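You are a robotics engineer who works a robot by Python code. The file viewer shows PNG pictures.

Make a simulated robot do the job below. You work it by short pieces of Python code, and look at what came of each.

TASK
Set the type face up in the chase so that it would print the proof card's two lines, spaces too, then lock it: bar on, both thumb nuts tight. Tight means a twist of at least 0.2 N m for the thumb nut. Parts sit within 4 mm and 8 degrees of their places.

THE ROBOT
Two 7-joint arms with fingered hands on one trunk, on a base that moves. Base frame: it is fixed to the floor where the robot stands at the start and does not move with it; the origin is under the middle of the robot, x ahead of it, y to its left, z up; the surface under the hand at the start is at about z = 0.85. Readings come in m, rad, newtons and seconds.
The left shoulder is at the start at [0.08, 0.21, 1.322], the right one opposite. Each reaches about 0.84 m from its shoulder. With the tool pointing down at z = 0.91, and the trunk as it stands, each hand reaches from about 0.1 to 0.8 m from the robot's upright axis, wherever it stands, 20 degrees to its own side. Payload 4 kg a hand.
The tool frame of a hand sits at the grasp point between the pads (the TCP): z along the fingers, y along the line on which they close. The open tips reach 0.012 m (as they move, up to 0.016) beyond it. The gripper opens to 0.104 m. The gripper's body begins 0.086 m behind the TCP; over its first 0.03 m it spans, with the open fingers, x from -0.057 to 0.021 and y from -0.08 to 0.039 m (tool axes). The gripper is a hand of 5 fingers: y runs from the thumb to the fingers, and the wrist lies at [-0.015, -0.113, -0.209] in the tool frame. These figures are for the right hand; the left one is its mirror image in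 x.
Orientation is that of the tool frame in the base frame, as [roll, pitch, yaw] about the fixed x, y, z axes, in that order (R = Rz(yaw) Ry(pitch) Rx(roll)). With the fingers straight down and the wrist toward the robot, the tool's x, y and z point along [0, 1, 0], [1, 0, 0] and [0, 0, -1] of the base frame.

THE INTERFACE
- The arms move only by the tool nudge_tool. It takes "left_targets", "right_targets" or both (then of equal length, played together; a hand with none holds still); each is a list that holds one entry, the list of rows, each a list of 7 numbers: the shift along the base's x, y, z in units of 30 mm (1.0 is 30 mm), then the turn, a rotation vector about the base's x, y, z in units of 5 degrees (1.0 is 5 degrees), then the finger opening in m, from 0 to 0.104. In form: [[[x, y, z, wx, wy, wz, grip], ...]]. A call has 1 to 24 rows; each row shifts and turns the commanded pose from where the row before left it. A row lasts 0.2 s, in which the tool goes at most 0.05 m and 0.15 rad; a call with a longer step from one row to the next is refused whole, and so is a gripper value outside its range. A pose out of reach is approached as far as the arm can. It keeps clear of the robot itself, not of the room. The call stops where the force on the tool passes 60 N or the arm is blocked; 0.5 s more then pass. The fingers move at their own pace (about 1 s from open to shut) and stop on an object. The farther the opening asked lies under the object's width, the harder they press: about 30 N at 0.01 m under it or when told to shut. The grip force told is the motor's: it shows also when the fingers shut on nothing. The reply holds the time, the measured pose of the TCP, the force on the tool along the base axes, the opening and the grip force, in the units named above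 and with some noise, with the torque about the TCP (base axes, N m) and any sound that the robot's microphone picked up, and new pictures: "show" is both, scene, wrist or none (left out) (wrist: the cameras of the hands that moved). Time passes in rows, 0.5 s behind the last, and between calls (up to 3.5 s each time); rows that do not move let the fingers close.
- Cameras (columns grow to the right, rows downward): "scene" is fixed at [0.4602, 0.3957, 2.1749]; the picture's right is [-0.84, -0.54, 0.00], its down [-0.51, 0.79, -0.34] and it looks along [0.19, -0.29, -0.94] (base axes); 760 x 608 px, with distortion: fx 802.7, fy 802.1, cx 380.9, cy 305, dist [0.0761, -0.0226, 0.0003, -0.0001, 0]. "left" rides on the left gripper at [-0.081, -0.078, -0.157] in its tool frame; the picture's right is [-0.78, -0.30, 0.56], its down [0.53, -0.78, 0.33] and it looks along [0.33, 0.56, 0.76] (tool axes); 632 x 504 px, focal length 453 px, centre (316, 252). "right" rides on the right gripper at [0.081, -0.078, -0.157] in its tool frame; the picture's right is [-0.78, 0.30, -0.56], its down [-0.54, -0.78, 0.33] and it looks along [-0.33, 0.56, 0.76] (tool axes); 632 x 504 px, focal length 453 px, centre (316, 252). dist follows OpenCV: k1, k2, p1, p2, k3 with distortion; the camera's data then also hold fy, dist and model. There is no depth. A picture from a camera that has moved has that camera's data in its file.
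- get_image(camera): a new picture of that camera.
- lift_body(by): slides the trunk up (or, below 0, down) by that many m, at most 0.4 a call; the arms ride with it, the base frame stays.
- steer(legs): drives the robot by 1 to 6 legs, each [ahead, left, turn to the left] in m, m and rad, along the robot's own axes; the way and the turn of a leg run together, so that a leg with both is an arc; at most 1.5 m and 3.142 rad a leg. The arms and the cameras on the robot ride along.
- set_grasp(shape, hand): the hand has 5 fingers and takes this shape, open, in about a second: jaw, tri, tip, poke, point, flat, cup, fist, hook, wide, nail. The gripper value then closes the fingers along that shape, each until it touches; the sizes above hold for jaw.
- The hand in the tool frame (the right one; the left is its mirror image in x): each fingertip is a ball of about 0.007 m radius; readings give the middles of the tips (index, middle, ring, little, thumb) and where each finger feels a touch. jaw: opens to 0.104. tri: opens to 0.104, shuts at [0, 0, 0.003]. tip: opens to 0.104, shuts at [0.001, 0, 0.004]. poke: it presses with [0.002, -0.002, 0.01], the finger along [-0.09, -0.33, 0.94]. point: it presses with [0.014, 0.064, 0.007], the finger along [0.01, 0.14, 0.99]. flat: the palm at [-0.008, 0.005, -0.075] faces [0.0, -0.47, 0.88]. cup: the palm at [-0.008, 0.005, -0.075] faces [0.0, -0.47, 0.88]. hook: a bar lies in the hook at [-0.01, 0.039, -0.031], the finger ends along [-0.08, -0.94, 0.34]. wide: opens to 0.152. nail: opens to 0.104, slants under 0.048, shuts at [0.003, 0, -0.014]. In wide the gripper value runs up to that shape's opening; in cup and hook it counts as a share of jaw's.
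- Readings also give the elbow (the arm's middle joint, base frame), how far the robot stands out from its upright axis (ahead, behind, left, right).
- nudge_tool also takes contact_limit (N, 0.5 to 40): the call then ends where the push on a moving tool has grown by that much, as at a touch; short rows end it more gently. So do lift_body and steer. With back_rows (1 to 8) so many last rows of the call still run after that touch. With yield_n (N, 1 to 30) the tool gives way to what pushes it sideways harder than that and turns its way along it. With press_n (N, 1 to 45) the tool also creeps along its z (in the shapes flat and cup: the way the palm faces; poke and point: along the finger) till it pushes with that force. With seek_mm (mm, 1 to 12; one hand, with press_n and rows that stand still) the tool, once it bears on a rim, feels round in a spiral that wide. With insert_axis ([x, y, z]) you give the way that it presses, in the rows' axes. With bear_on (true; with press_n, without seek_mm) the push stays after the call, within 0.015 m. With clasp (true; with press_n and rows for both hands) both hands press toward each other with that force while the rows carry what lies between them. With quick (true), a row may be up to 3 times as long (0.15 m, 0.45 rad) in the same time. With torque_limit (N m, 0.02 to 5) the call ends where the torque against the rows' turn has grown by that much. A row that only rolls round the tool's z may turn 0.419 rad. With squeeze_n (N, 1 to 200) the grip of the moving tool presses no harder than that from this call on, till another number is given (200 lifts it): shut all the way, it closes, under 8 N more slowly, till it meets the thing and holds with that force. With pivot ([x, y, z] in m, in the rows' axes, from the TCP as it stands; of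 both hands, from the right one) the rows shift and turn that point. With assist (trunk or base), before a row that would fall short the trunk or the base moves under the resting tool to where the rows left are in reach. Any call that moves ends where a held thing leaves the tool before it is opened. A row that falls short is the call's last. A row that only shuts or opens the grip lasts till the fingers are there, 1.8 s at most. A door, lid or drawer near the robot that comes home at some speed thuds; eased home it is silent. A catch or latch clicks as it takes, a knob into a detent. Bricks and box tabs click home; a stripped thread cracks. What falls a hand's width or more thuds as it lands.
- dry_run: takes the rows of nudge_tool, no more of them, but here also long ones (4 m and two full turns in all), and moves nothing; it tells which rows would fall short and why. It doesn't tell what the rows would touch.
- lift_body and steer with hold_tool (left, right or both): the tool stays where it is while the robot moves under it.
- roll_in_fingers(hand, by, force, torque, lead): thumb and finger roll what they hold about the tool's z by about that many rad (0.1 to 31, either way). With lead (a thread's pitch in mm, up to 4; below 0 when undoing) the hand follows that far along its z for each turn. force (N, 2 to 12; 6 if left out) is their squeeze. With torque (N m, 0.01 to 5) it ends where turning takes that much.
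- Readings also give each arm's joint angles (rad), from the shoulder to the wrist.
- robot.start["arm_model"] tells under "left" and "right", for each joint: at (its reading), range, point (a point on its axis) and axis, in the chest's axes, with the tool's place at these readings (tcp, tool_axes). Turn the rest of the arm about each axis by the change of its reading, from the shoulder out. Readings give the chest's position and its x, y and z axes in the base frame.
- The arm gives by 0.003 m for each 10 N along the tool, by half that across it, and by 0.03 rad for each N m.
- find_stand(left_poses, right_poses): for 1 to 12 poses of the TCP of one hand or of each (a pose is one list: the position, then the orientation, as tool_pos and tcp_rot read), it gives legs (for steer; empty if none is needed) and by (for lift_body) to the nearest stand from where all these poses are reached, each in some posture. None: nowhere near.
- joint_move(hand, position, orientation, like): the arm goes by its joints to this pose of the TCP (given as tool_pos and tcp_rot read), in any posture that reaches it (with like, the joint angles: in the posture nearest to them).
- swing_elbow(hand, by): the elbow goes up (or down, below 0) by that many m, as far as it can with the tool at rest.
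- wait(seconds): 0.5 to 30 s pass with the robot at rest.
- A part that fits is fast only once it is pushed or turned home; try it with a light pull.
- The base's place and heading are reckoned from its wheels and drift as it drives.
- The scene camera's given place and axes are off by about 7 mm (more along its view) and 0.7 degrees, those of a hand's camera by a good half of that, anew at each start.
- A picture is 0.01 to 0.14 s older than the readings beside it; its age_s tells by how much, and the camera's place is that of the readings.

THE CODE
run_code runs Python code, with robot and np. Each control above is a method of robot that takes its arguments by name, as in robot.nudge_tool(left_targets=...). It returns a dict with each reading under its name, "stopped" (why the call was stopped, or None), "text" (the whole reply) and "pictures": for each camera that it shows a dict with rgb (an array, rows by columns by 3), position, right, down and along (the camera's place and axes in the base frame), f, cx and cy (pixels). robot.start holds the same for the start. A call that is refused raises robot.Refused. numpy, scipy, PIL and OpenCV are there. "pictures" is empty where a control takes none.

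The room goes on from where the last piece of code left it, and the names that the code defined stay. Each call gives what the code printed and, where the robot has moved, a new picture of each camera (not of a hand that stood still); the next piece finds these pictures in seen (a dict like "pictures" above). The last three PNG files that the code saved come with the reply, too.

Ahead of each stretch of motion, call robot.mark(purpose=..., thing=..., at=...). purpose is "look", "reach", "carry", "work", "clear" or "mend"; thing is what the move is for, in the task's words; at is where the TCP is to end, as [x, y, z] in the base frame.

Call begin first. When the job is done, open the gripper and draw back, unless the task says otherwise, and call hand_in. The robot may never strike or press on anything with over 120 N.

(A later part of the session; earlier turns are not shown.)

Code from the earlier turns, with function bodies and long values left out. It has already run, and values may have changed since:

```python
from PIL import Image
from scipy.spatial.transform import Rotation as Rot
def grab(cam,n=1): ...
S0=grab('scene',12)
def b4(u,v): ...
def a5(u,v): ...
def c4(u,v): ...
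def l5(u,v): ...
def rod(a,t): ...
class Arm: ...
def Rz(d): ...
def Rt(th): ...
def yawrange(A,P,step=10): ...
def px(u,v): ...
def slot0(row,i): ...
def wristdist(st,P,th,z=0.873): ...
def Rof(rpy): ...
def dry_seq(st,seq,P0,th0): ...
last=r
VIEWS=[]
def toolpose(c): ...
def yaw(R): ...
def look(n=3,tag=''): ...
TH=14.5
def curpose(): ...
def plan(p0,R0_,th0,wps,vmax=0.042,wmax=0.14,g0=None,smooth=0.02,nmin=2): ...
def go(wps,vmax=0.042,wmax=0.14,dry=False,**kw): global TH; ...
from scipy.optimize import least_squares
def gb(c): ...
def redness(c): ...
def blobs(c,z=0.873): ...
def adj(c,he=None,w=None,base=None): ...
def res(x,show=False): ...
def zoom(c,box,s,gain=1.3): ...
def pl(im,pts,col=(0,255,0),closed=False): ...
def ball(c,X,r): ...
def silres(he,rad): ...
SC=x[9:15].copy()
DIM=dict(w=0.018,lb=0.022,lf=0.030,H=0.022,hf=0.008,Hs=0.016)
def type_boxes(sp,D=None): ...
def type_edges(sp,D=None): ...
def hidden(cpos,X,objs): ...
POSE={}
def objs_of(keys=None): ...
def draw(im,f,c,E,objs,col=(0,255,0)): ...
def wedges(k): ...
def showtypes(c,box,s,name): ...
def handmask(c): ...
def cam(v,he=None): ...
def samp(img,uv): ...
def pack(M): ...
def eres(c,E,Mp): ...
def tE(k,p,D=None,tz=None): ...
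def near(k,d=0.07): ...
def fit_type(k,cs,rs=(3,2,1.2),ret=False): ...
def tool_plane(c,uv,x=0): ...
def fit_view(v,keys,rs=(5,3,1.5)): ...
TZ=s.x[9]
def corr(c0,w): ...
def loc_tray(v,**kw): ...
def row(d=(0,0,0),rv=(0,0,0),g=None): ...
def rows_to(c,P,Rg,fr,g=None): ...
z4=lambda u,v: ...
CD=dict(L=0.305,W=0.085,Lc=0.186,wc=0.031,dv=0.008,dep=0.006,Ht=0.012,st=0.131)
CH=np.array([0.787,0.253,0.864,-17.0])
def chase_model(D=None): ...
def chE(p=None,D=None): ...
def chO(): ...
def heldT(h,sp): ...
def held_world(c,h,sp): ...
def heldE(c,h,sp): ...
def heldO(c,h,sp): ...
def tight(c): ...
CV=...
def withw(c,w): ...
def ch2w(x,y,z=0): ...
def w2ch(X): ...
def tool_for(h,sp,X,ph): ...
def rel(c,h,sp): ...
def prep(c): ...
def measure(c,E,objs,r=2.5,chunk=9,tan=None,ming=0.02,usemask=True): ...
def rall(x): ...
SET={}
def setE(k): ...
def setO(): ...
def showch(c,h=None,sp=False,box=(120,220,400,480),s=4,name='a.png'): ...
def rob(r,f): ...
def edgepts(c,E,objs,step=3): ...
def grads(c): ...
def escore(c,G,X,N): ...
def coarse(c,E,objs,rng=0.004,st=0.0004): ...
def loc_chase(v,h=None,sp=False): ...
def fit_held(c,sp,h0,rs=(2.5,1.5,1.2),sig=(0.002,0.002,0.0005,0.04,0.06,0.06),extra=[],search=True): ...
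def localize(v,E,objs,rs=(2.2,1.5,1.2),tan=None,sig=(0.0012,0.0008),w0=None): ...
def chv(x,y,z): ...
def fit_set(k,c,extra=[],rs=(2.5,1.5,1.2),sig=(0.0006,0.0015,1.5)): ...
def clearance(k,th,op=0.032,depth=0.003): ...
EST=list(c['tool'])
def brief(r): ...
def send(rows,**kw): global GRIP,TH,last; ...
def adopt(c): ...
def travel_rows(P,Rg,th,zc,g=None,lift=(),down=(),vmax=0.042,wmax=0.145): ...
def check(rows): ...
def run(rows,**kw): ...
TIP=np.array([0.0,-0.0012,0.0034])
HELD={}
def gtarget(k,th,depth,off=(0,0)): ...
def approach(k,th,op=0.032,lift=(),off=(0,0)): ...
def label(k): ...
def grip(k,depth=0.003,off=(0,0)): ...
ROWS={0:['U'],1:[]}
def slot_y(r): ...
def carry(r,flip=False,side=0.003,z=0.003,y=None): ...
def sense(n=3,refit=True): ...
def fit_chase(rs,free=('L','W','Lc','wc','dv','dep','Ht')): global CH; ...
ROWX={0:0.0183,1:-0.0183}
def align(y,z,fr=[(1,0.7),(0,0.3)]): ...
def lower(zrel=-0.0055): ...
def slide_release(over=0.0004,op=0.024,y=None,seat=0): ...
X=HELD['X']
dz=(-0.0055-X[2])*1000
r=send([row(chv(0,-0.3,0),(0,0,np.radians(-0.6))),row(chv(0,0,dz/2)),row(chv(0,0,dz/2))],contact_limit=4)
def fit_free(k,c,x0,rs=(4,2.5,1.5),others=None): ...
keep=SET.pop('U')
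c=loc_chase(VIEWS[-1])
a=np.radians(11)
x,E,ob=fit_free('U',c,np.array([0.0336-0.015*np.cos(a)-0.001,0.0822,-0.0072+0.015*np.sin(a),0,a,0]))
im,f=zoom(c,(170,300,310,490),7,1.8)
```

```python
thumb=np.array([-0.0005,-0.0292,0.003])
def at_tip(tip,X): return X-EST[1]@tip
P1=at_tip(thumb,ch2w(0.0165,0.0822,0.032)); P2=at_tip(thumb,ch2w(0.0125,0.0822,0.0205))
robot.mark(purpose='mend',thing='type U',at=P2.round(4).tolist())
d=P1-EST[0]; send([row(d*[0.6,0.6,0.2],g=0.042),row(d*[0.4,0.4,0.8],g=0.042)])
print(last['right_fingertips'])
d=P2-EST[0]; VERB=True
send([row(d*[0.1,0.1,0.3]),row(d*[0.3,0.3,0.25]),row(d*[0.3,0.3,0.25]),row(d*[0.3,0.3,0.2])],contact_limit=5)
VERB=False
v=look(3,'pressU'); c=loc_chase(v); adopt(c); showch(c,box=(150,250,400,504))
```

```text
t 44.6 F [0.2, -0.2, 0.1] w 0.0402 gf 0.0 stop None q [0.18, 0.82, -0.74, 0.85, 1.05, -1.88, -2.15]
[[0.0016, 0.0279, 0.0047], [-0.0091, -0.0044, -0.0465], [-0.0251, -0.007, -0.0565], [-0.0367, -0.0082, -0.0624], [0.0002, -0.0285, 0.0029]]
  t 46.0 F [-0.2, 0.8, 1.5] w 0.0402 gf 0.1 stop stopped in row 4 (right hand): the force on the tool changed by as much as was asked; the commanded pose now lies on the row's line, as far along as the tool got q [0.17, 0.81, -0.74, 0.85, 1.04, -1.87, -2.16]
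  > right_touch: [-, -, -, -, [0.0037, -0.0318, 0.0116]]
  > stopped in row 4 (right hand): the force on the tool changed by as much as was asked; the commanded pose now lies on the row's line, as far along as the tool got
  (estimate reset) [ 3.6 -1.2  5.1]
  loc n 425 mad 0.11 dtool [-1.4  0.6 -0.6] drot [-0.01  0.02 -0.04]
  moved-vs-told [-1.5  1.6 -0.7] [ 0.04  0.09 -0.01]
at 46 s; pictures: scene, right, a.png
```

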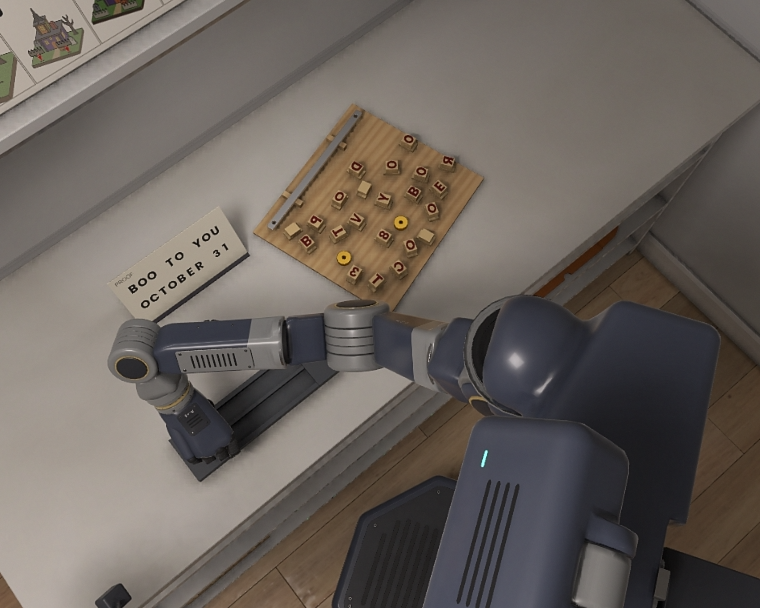

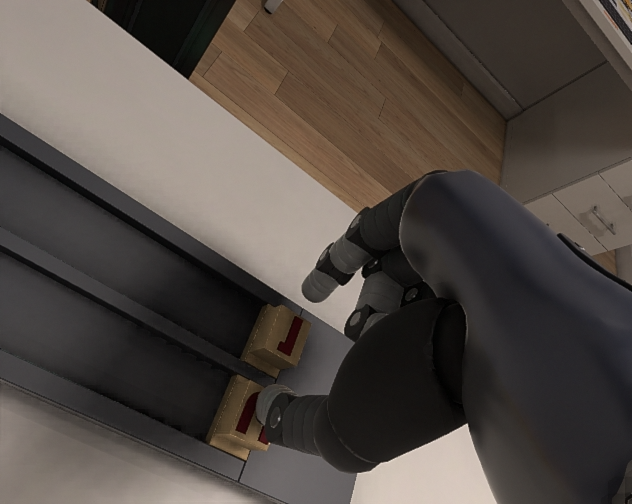

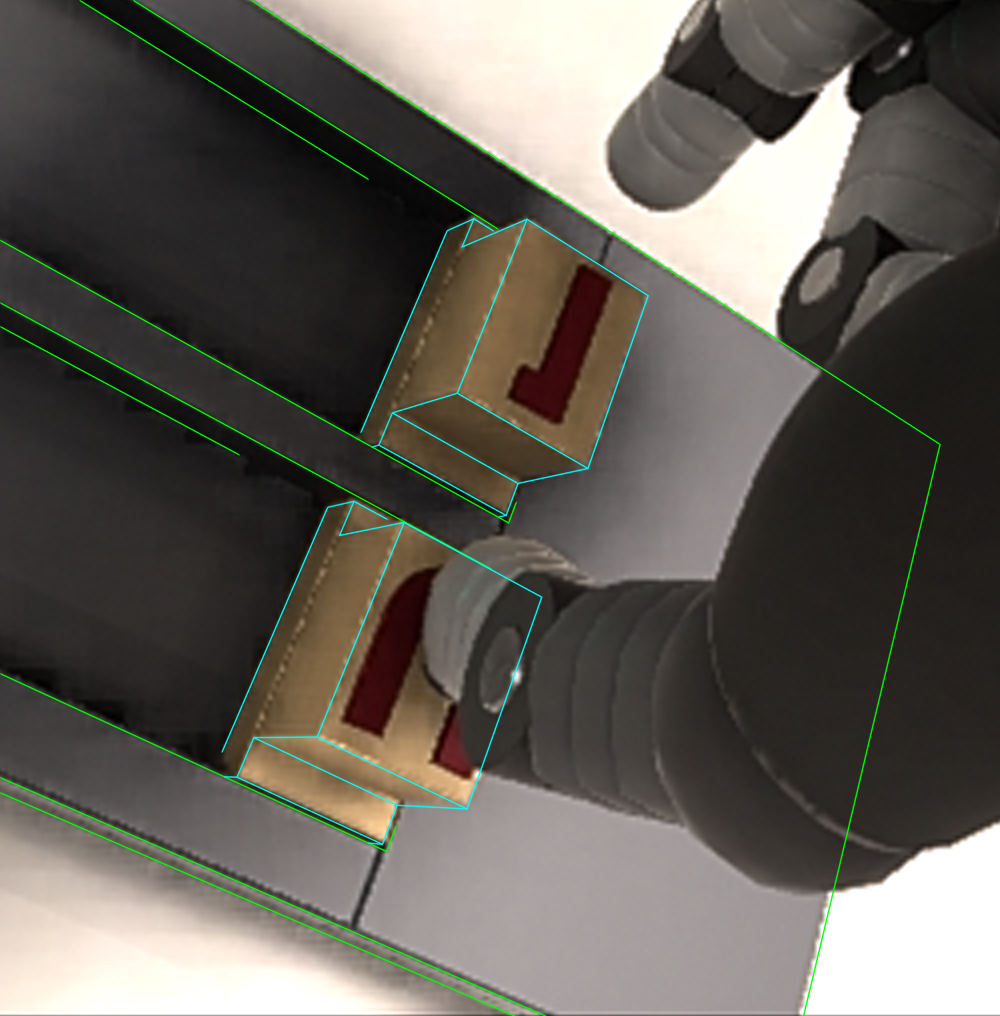

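```python
def align(y,z,fr=[(1,0.7),(0,0.3)]):
    bias=0.00025*(1 if abs(HELD['ph']-CH[3])<90 else -1)
    P,R=tool_for(HELD['h'],HELD['sp'],ch2w(ROWX[HELD['r']]+bias,y,z),HELD['ph'])
    return rows_to({'tool':EST},P,R,fr)
def slide_release(over=0.0005,op=0.0235,y=None,seat=0):
    k,r=HELD['k'],HELD['r']; y=slot_y(r) if y is None else y
    Rb,tb=heldT(HELD['h'],HELD['sp']); X=w2ch(EST[0]+EST[1]@tb); dy=(y+over-X[1])*1000
    send([row(chv(0,dy*0.7,0)),row(chv(0,dy*0.3,-seat*1000)),row(),row(g=op)])
    robot.mark(purpose='clear',thing='type '+label(k),at=(EST[0]+[0,0,0.026]).round(4).tolist())
    send([row(chv(0,0,8)),row(chv(0,0,18))])
    SET[k]=np.array([ROWX[r],y,0.0]); ROWS[r].append(k); HELD['k']=None
    v=look(2,'after'+k); c=loc_chase(v); adopt(c)
    for j in ROWS[r][-3:][::-1]+ROWS[1-r][-2:]: fit_set(j,c)
    return c
def insert(zrel=-0.0058,side=0.0015,y=None):
    y=slot_y(HELD['r']) if y is None else y
    X,rv=HELD['X'],HELD['rv']
    if abs(X[0]-ROWX[HELD['r']])>0.0016 or np.abs(rv).max()>2.5:
        send(align(y-side,0.0015)); sense(2,False); X=HELD['X']
    z1=min(X[2],0.0015); rows=align(y-side,z1,[(1,1)]); dz=(zrel-z1)*1000
    rows+=[row(chv(0,0,dz*f)) for f in(0.15,0.4,0.45)]
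    r=send(rows,contact_limit=4)
    return not r['stopped']
robot.mark(purpose='clear',thing='type U',at=(EST[0]+[0,0,0.02]).round(4).tolist())
c,d=approach('3',91,lift=(0.008,0.014))
showtypes(c,(160,200,440,480),3,'b.png')
grip('3'); c=carry(1,True); showch(c,HELD['h'])
```

```text
t 49.2 F [-0.3, -0.7, 1.1] w 0.0328 gf 0.0 stop None q [1.47, 0.7, -1.03, 1.17, 1.21, -1.77, -1.82]
  loc n 153 mad 0.21 dtool [-0.4  2.2  0.7] drot [0.01 0.01 0.02]
  moved-vs-told [ 0.4 -0.9 -0.6] [-0.04  0.17 -0.06]
  refit 3 (34, np.float64(0.19792878880631992)) [ 0.1  -0.07 -0.33]
  t 51.7 F [0.4, -0.2, 1.0] w 0.0165 gf 10.5 stop None q [1.46, 0.69, -1.04, 1.13, 1.19, -1.73, -1.86]
  > right_mean force: [-0.04, 0.01, 0.16]
  tips [0.0006 0.0144 0.0041] [ 0.0001 -0.0179  0.0035] [[-0.0004, 0.0087, 0.0038], None, None, None, [-0.0004, -0.0129, 0.0022]]
  t 55.1 F [-0.7, 0.7, 0.2] w 0.0162 gf 10.1 stop None q [0.36, 0.92, -1.21, 0.91, 1.41, -1.74, -2.09]
  loc n 355 mad 0.12 dtool [-1.6  1.6 -0.4] drot [-0.01  0.03 -0.06]
  moved-vs-told [-0.8  0.5 -0.2] [ 0.27 -0.13  0.06]
  held [ 0.5 -2.7  1. ] [ 2.1 -0.2  0.2] n 41 mad 0.13
  set U [18.06 82.19  0.76] n 48 mad 0.17
  set 1 not seen
  foot in chase mm [-17.26  61.23   2.26] rot [ 0.5 -2.1 -0.1]
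at 55 s; pictures: scene, right, b.png, a.png
```

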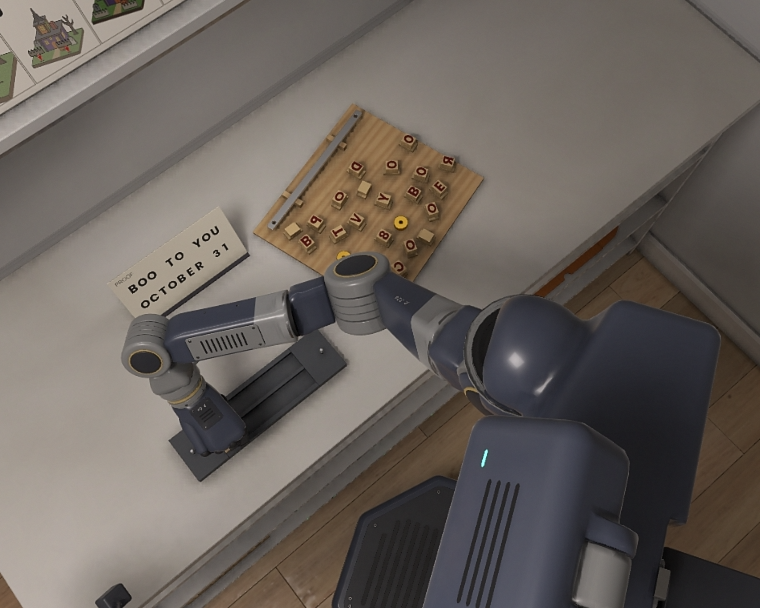

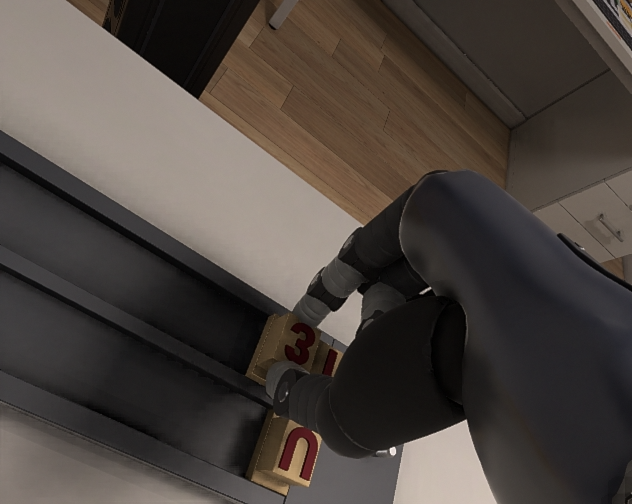

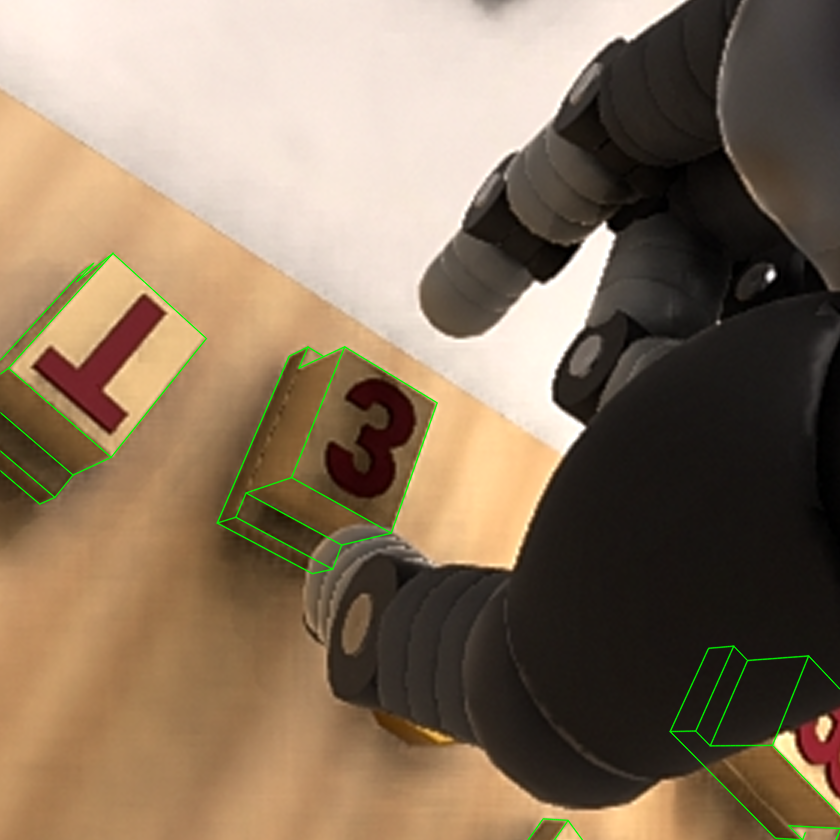

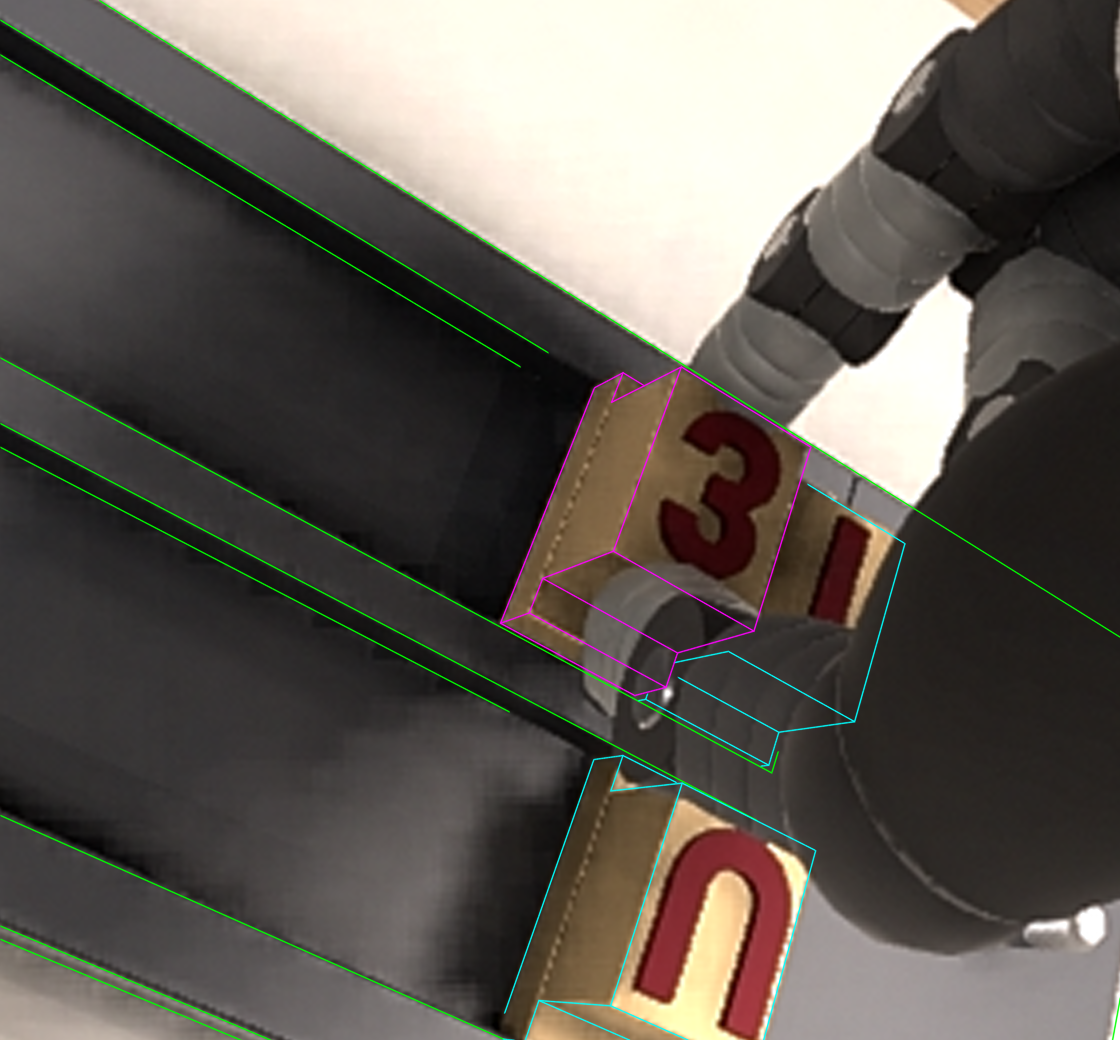

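```python
ok=insert(-0.0062)
c=sense(2,False)
if ok and HELD['X'][2]<-0.004: c=slide_release(); showch(c,box=(120,250,400,504))
else: showch(c,HELD['h'])
```

```text
t 56.5 F [-0.1, 0.3, 0.7] w 0.0162 gf 10.0 stop None q [0.31, 0.92, -1.19, 0.82, 1.43, -1.75, -2.14]
  loc n 355 mad 0.12 dtool [-2.1  1.   0.2] drot [-0.    0.02 -0.03]
  moved-vs-told [-0.3  0.7 -0.3] [ 0.    0.1  -0.15]
  held [ 0.9 -2.9  0.8] [ 2.2 -1.2 -0.1] n 34 mad 0.11
  foot in chase mm [-18.71  63.24  -6.4 ] rot [ 0.9 -0.   0.1]
  t 57.8 F [0.2, 0.8, -0.3] w 0.0226 gf 0.1 stop None q [0.31, 0.92, -1.19, 0.82, 1.43, -1.75, -2.13]
  > right_mean force: [0.21, -0.2, -0.14]
  t 58.6 F [0.5, -0.5, -0.2] w 0.0239 gf 0.1 stop None q [0.34, 0.96, -1.2, 0.89, 1.47, -1.78, -2.07]
  loc n 380 mad 0.1 dtool [-2.   1.7  0.5] drot [ 0.    0.02 -0.  ]
  moved-vs-told [-0.2 -0.6  0.5] [ 0.02  0.06 -0.05]
  set 3 [-18.63  64.16   0.05] n 41 mad 0.17
  set 1 [-18.76  82.25  -0.31] n 11 mad 0.08
  set U [18.09 82.26  0.78] n 54 mad 0.14
at 59 s; pictures: scene, right, a.png
```

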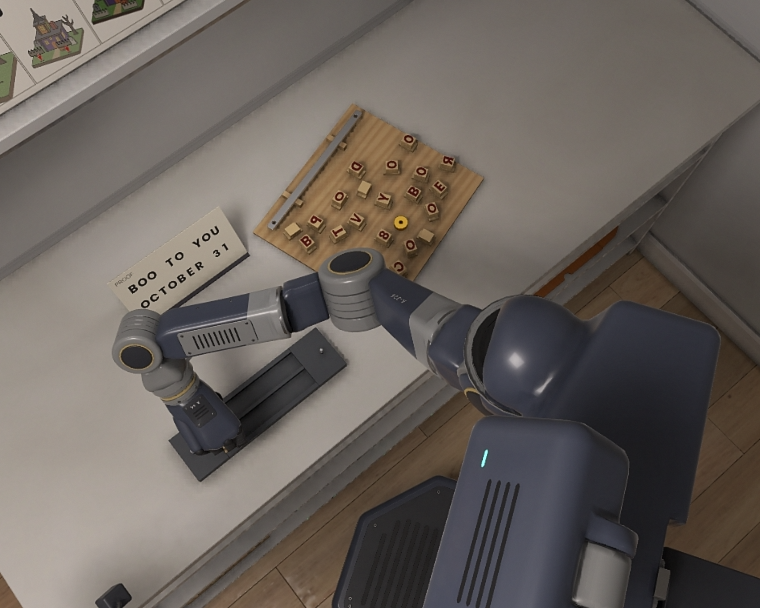

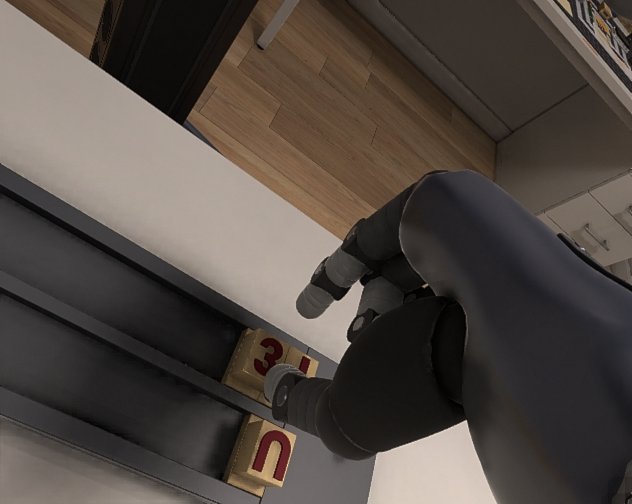

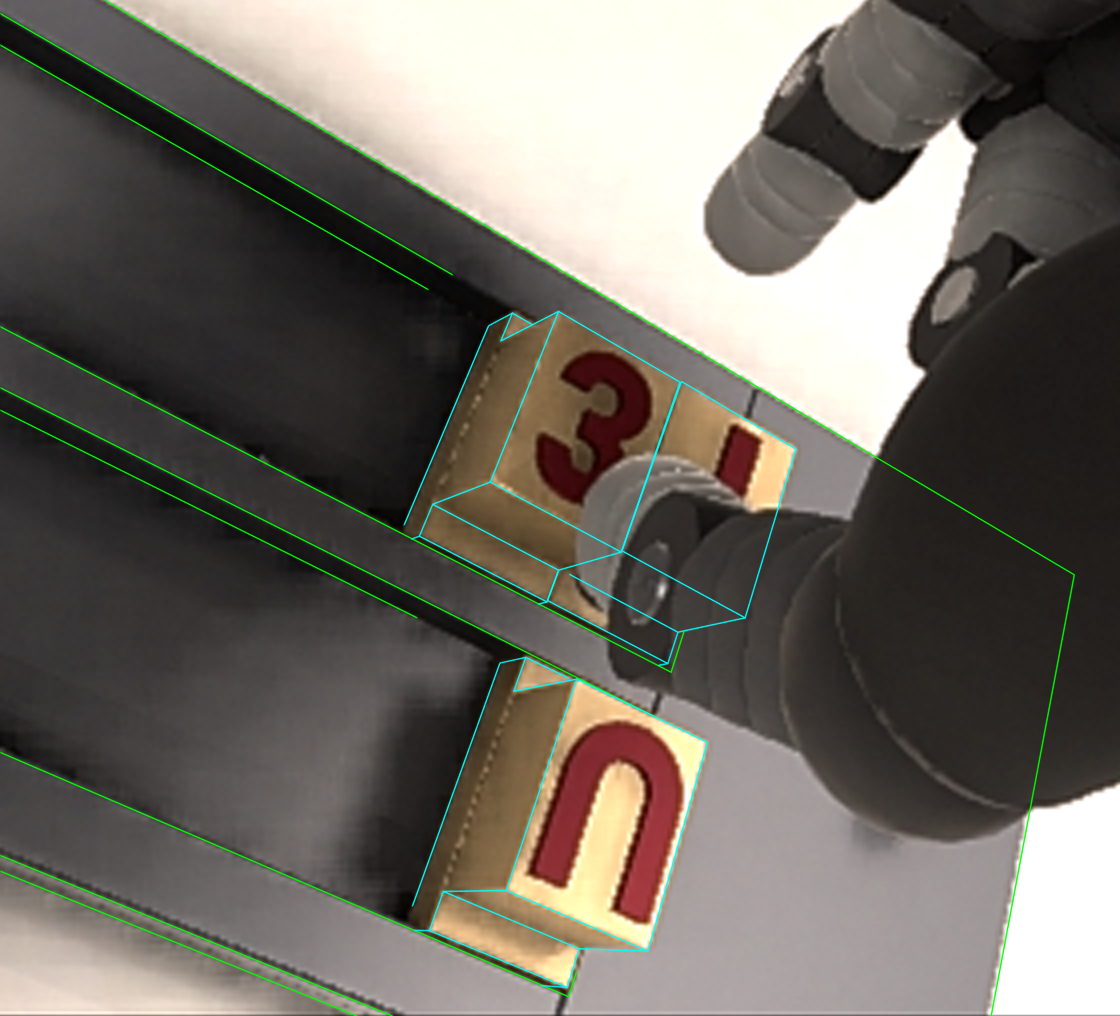

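```python
CD.update(Lc=0.1832)
c,d=approach('Od',13,op=0.030)
showtypes(c,(160,200,440,480),3,'b.png')
grip('Od'); c=carry(0); showch(c,HELD['h'])
```

```text
t 63.4 F [-0.2, -0.4, -0.4] w 0.0302 gf 0.0 stop None q [1.66, 0.76, -0.71, 0.92, 1.06, -1.27, -1.19]
  loc n 434 mad 0.19 dtool [-1.6 -1.   0. ] drot [0.03 0.02 0.01]
  moved-vs-told [ 2.4 -2.1  0.1] [0.28 0.08 0.22]
  refit Od (34, np.float64(0.1684309383407254)) [0.05 0.05 0.  ]
  t 65.7 F [0.8, 0.3, 0.0] w 0.0165 gf 9.7 stop None q [1.66, 0.74, -0.7, 0.9, 1.06, -1.24, -1.22]
  > right_mean force: [0.09, -0.2, 0.12]
  tips [-0.001   0.0142  0.0042] [ 0.0007 -0.0181  0.0024] [[0.0, 0.0098, 0.0028], None, None, None, [-0.0003, -0.012, 0.0031]]
  t 68.3 F [-0.3, -0.8, 0.0] w 0.0025 gf 0.1 stop stopped in row 11 (right hand): the held thing left the tool; the commanded pose is now the measured one q [1.45, 0.08, -0.66, 1.86, 0.36, -1.35, -0.49]
  > stopped in row 11 (right hand): the held thing left the tool; the commanded pose is now the measured one
  (estimate reset) [ -23.6 -314.8   42. ]
Traceback (most recent call last):
  File "code26", line 3, in localize
    c0=cam(v); w=np.r_[coarse(c0,E,objs),0,0,0]
                       ~~~~~~^^^^^^^^^^^
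  File "code25", line 19, in coarse
    X,N=edgepts(c,E,objs); G=grads(c); a=np.arange(-rng,rng+1e-6,st); D=np.array([(x,y,z) for x in a for y in a for z in(-0.0012,0,0.0012)])
        ~~~~~~~^^^^^^^^^^
  File "code25", line 11, in edgepts
    X,N,uv=X[ok],N[ok],uv[ok]; ok=samp(c['hm'],uv[None])[0]==0; X,N=X[ok],N[ok]; ok=~hidden(c['position'],X,objs)
                                  ~~~~^^^^^^^^^^^^^^^^^^
  File "code16", line 22, in samp
    def samp(img,uv): return cv2.remap(img,uv[...,0].astype(np.float32),uv[...,1].astype(np.float32),cv2.INTER_CUBIC if img.dtype==np.float32 else cv2.INTER_NEAREST)
                             ~~~~~~~~~^^^^^^^^^^^^^^^^^^^^^^^^^^^^^^^^^^^^^^^^^^^^^^^^^^^^^^^^^^^^^^^^^^^^^^^^^^^^^^^^^^^^^^^^^^^^^^^^^^^^^^^^^^^^^^^^^^^^^^^^^^^^^^^
cv2.error: OpenCV(4.12.0) /io/opencv/modules/imgproc/src/imgwarp.cpp:1703: error: (-215:Assertion failed) !_map1.empty() in function 'remap'
at 68 s; pictures: scene, right, b.png
```

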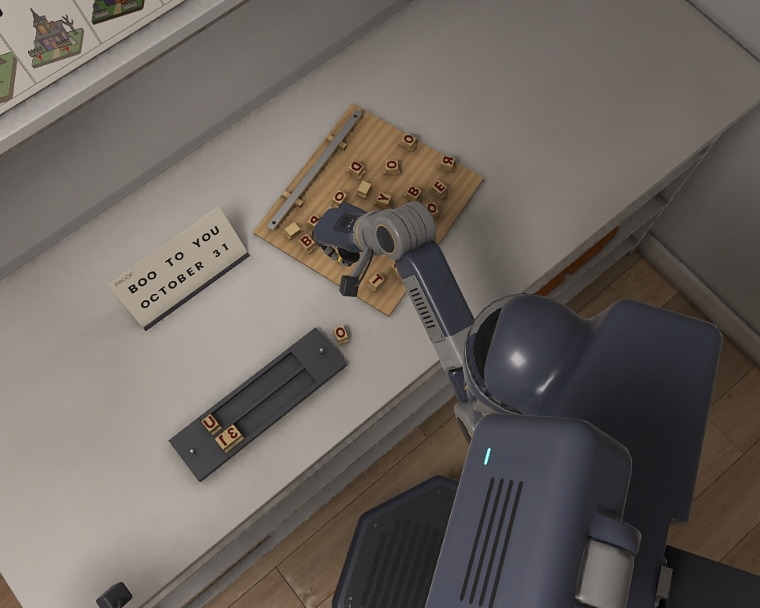

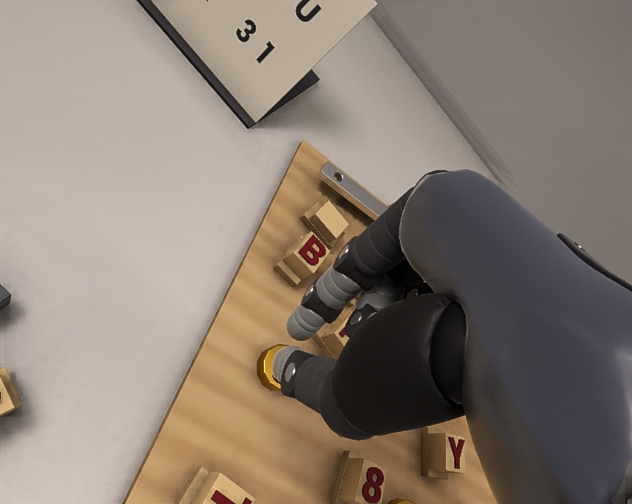

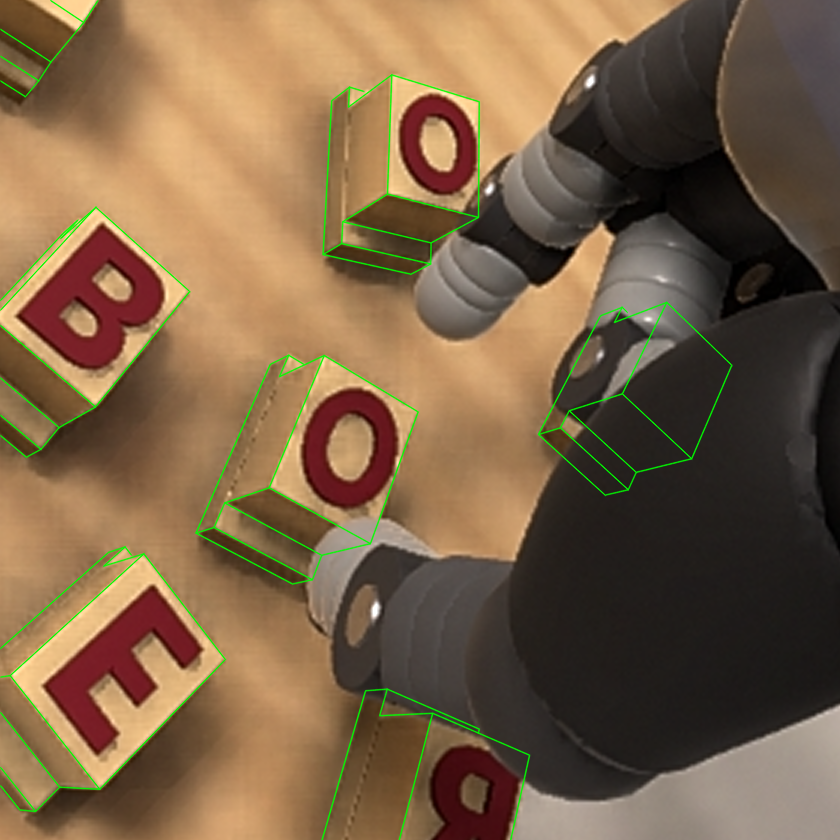

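```python
print(last['text'])
S1=grab('scene',6)
a=np.hstack([zoom(S0,(250,95,490,370),3,1.2)[0],zoom(S1,(250,95,490,370),3,1.2)[0]]); Image.fromarray(a).save('a.png')
v=VIEWS[-1]; c=loc_tray(v); adopt(c); showtypes(c,(130,130,520,504),3,'b.png'); cD=c
for k in('sp1','sp2','sp3'):
    for dth in(90,-90): print(k,round(POSE[k][2]+dth),clearance(k,POSE[k][2]+dth,op=0.026,depth=0.0045))
```

```text
t: 68.3
left_tool_pos: [0.7546, 0.6469, 1.0756]
left_tcp_rot: [-3.138, -0.001, 1.823]
left_wrist_force: [0.1, -0.1, 0.4]
left_moment: [-0.02, 0.0, -0.03]
left_gripper_width: 0.1037
left_gripper_force: 0.0
left_shape: jaw
left_fingertips: [[-0.0055, 0.0591, 0.003], [0.0118, 0.0592, 0.004], [0.0273, 0.0607, 0.0003], [0.0426, 0.0575, -0.0189], [-0.0002, -0.0588, 0.0018]]
left_joint angles: [0.115, 0.492, -0.019, 1.915, 0.068, -1.763, -0.059]
left_elbow: [0.4598, 0.5726, 1.0493]
right_tool_pos: [0.7969, -0.0137, 0.9331]
right_tcp_rot: [-3.134, 0.002, 1.562]
right_wrist_force: [-0.3, -0.8, 0.0]
right_moment: [0.0, -0.01, -0.04]
right_gripper_width: 0.0025
right_gripper_force: 0.1
right_shape: tip
right_fingertips: [[0.0006, 0.0074, 0.0046], [-0.008, -0.0042, -0.0484], [-0.0242, -0.0069, -0.0555], [-0.0365, -0.0085, -0.0614], [0.0003, -0.0111, 0.0028]]
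right_joint angles: [1.45, 0.084, -0.663, 1.857, 0.358, -1.354, -0.49]
right_elbow: [0.4445, 0.1063, 1.0218]
right joints allow a turn about the tool's z of: [1.745, -3.316]
trunk travel left (down, up): [-0.697, 0.143]
robot x, y, heading: [0.3223, 0.3038, 0.256]
stands out: [0.58, 0.27, 0.286, 0.494]
chest position: [0.3244, 0.305, 1.3223]
chest axes: [[0.9683, 0.2497, -0.0018], [-0.2497, 0.9683, 0.0015], [0.0021, -0.001, 1.0]]
stopped in row 11 (right hand): the held thing left the tool; the commanded pose is now the measured one
  loc n 84 mad 0.18 dtool [ 0.2  0.3 -0.6] drot [ 0.01 -0.02 -0.02]
  moved-vs-told [ 1.8  1.3 -0.9] [ 0.02 -0.02  0.11]
sp1 161 [('idx', np.float64(-8.2), 'B1'), ('thb', np.float64(29.1), 'P')]
sp1 -19 [('idx', np.float64(29.1), 'P'), ('thb', np.float64(-7.8), 'B1')]
sp2 187 [('idx', np.float64(-7.7), 'Y'), ('thb', np.float64(10.3), 'D')]
sp2 7 [('idx', np.float64(10.4), 'D'), ('thb', np.float64(-5.9), 'Y')]
sp3 92 [('idx', np.float64(-5.3), 'Oe'), ('thb', np.float64(6.1), 'Of')]
sp3 -88 [('idx', np.float64(3.4), 'Of'), ('thb', np.float64(-3.2), 'Oe')]
at 68 s; pictures: a.png, b.png
```

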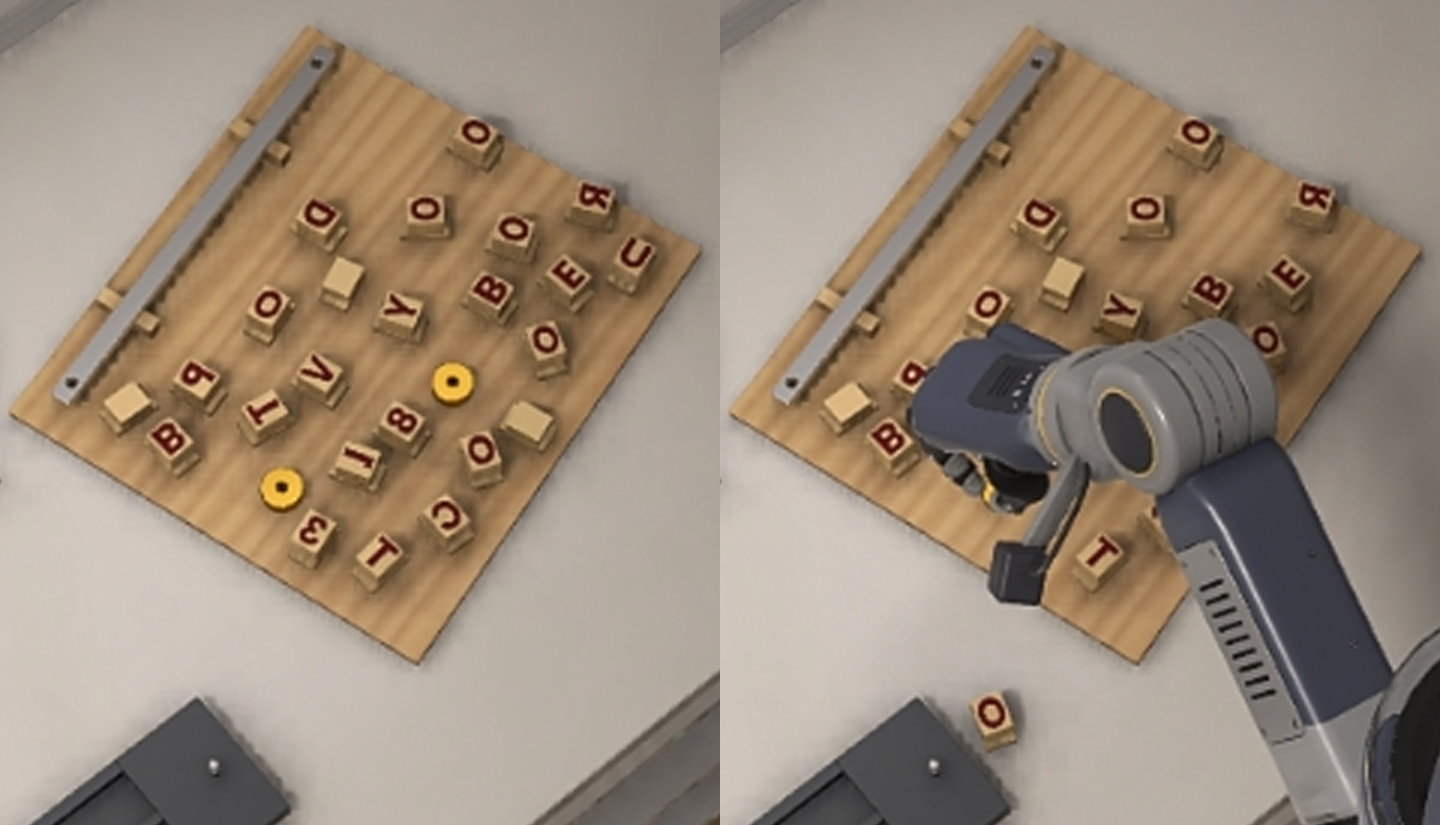

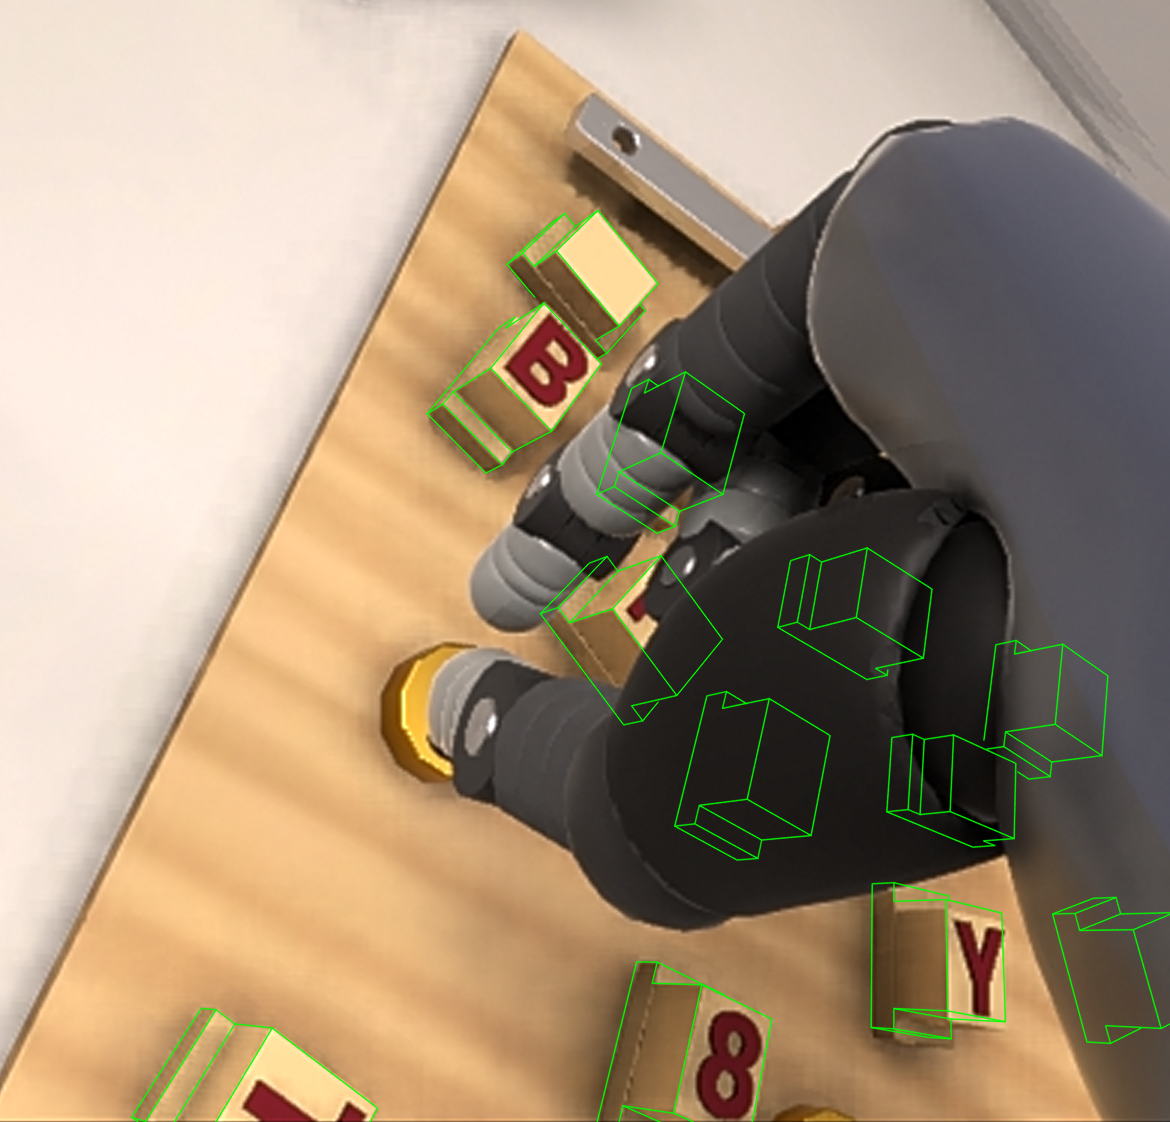

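```python
ZO={'Od':CH[2]-CD['Ht']-TZ}
def objs_of(keys=None): return [(Rz(POSE[k][2]),np.r_[POSE[k][:2],TZ+ZO.get(k,0)],type_boxes(k.startswith('sp'))) for k in (keys or POSE)]
def tE(k,p,D=None,tz=None): return type_edges(k.startswith('sp'),D)@Rz(p[2]).T+np.r_[p[:2],TZ+ZO.get(k,0)]
def wedges(k): return tE(k,POSE[k])
def gtarget(k,th,depth,off=(0,0)):
    R=Rt(th); H=DIM['Hs'] if k.startswith('sp') else DIM['H']
    return np.r_[POSE[k][:2],TZ+ZO.get(k,0)+H-depth]-R@(TIP-np.r_[off,0]),R
cS1=adj(prep(adj(S1,None,SC)),None,CV['S'][1]); prep(cS1); cS1['hm']=np.zeros((608,760),np.uint8)
b=min(blobs(cS1,0.875),key=lambda b:np.linalg.norm(b[1]-[341,333])); print(b)
best=[]
G=grads(cS1)
for ph in range(-90,90,3):
    POSE['Od']=np.r_[b[0][:2],ph]; X,N=edgepts(cS1,wedges('Od'),objs_of(['Od']),1); best.append((escore(cS1,G,X,N)[0],ph))
print(sorted(best)[-4:]); POSE['Od'][2]=max(best)[1]
print(fit_type('Od',[cS1,cD],rs=(2,1.5,1.2)),POSE['Od'],w2ch(np.r_[POSE['Od'][:2],0.86]))
im,f=zoom(cS1,(315,310,365,360),12); draw(im,f,cS1,wedges('Od'),objs_of()); im2,f=zoom(cD,(0,350,100,450),6); draw(im2,f,cD,wedges('Od'),objs_of()); Image.fromarray(np.hstack([im,im2])).save('a.png')
```

```text
(array([0.73562151, 0.08060442, 0.875     ]), array([339.83154275, 331.76730043]), np.int64(35))
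[(np.float64(0.2044087387826653), -33), (np.float64(0.20686880484923714), -42), (np.float64(0.20846190225498706), -39), (np.float64(0.2099844237723747), -36)]
(18, np.float64(0.2436884034970512)) [  0.7348869    0.08073286 -34.19823932] [ 0.00480723 -0.17468769 -0.00585759]
at 68 s; pictures: a.png
```

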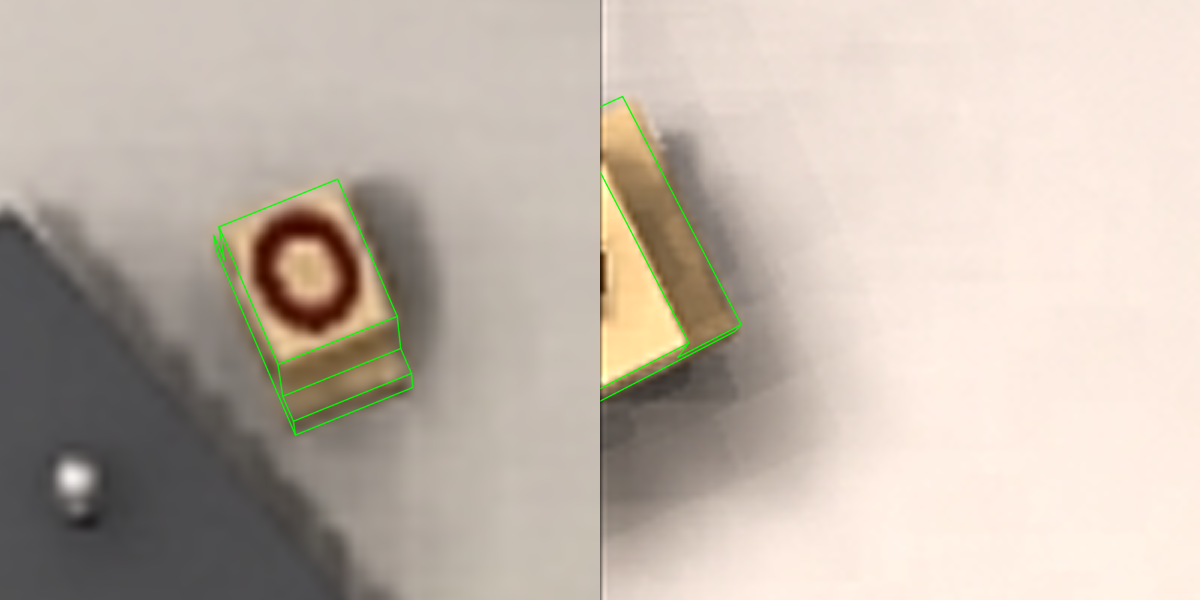

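```python
def grip(k,depth=0.0046,off=(0,0),wide=False):
    ph=POSE[k][2]+(90 if wide else 0); th=TH+((ph-TH+90)%180-90); P,R=gtarget(k,th,depth,off)
    send(rows_to({'tool':EST},P,R,[(0.8,0.35),(0.2,0.42),(0,0.23)])+[row(),row(g=0.0)],squeeze_n=8)
    t=np.array(last['right_fingertips']); print('  tips',t[0],t[4],last.get('right_touch'))
    HELD.update(k=k,sp=k.startswith('sp'),h=np.array([-off[0],(t[0,1]+t[4,1])/2+0.0003,TIP[2]-depth,0,0,0]),from_=POSE.pop(k),wide=wide)
    v=look(2,'grip'+k); c=cam(v); HELD['h']=fit_held(c,HELD['sp'],HELD['h'],sig=(0.002,0.002,0.001,0.04,0.06,0.06)); HELD['v0']=v
    assert (0.007 if wide else 0.011)<last['right_gripper_width']<0.021,'grip width'
def carry(r,flip=False,side=0.003,z=0.003,y=None,vmax=0.038):
    k,sp,h=HELD['k'],HELD['sp'],HELD['h']; ph=CH[3]+(180 if flip else 0); HELD.update(r=r,ph=ph)
    y=slot_y(r) if y is None else y
    P,R=tool_for(h,sp,ch2w(ROWX[r],y,-CD['dep']),ph); robot.mark(purpose='carry',thing='type '+label(k),at=P.round(4).tolist())
    P,R=tool_for(h,sp,ch2w(ROWX[r],y-side,z),ph)
    dn=max(0.914-P[2],0.008); th=TH+((yaw(R)-TH+180)%360-180)
    if flip and th<0: th+=360
    rr=run(travel_rows(P,R,th,0.922,0.0,lift=(0.010,0.018),down=(dn*0.65,dn*0.35),vmax=vmax))
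    assert not rr['stopped']
    return sense()
HELD['k']=None
c,d=approach('Oe',-38,op=0.031)
grip('Oe')
im,f=zoom(HELD['v0'],(235,285,345,405),8,1.5); c=cam(HELD['v0']); draw(im,f,c,heldE(c,HELD['h'],False),heldO(c,HELD['h'],False)); Image.fromarray(im).save('b.png')
```

```text
t 70.3 F [0.0, 0.7, -0.9] w 0.0286 gf 0.1 stop None q [1.58, -0.08, -0.46, 1.85, 0.11, -1.14, -0.23]
  loc n 472 mad 0.2 dtool [ 1.5  0.1 -0.3] drot [ 0.01 -0.03 -0.07]
  moved-vs-told [-1.1 -0.5  0. ] [-0.16 -0.1   0.08]
  refit Oe (34, np.float64(0.18787225282694622)) [ 0.   -0.   -0.04]
  t 72.4 F [-0.9, 0.2, -0.2] w 0.0176 gf 8.0 stop None q [1.58, -0.1, -0.46, 1.8, 0.11, -1.07, -0.25]
  > right_mean force: [-0.03, -0.12, -0.02]
  tips [0.0006 0.0137 0.0046] [ 0.0003 -0.0173  0.0031] [[0.0012, 0.0098, 0.0044], None, None, None, [-0.0004, -0.0118, 0.0036]]
  held [ 0.  -1.7 -1.9] [-0.5  0.2 -1.5] n 39 mad 0.1
at 72 s; pictures: scene, right, b.png
```

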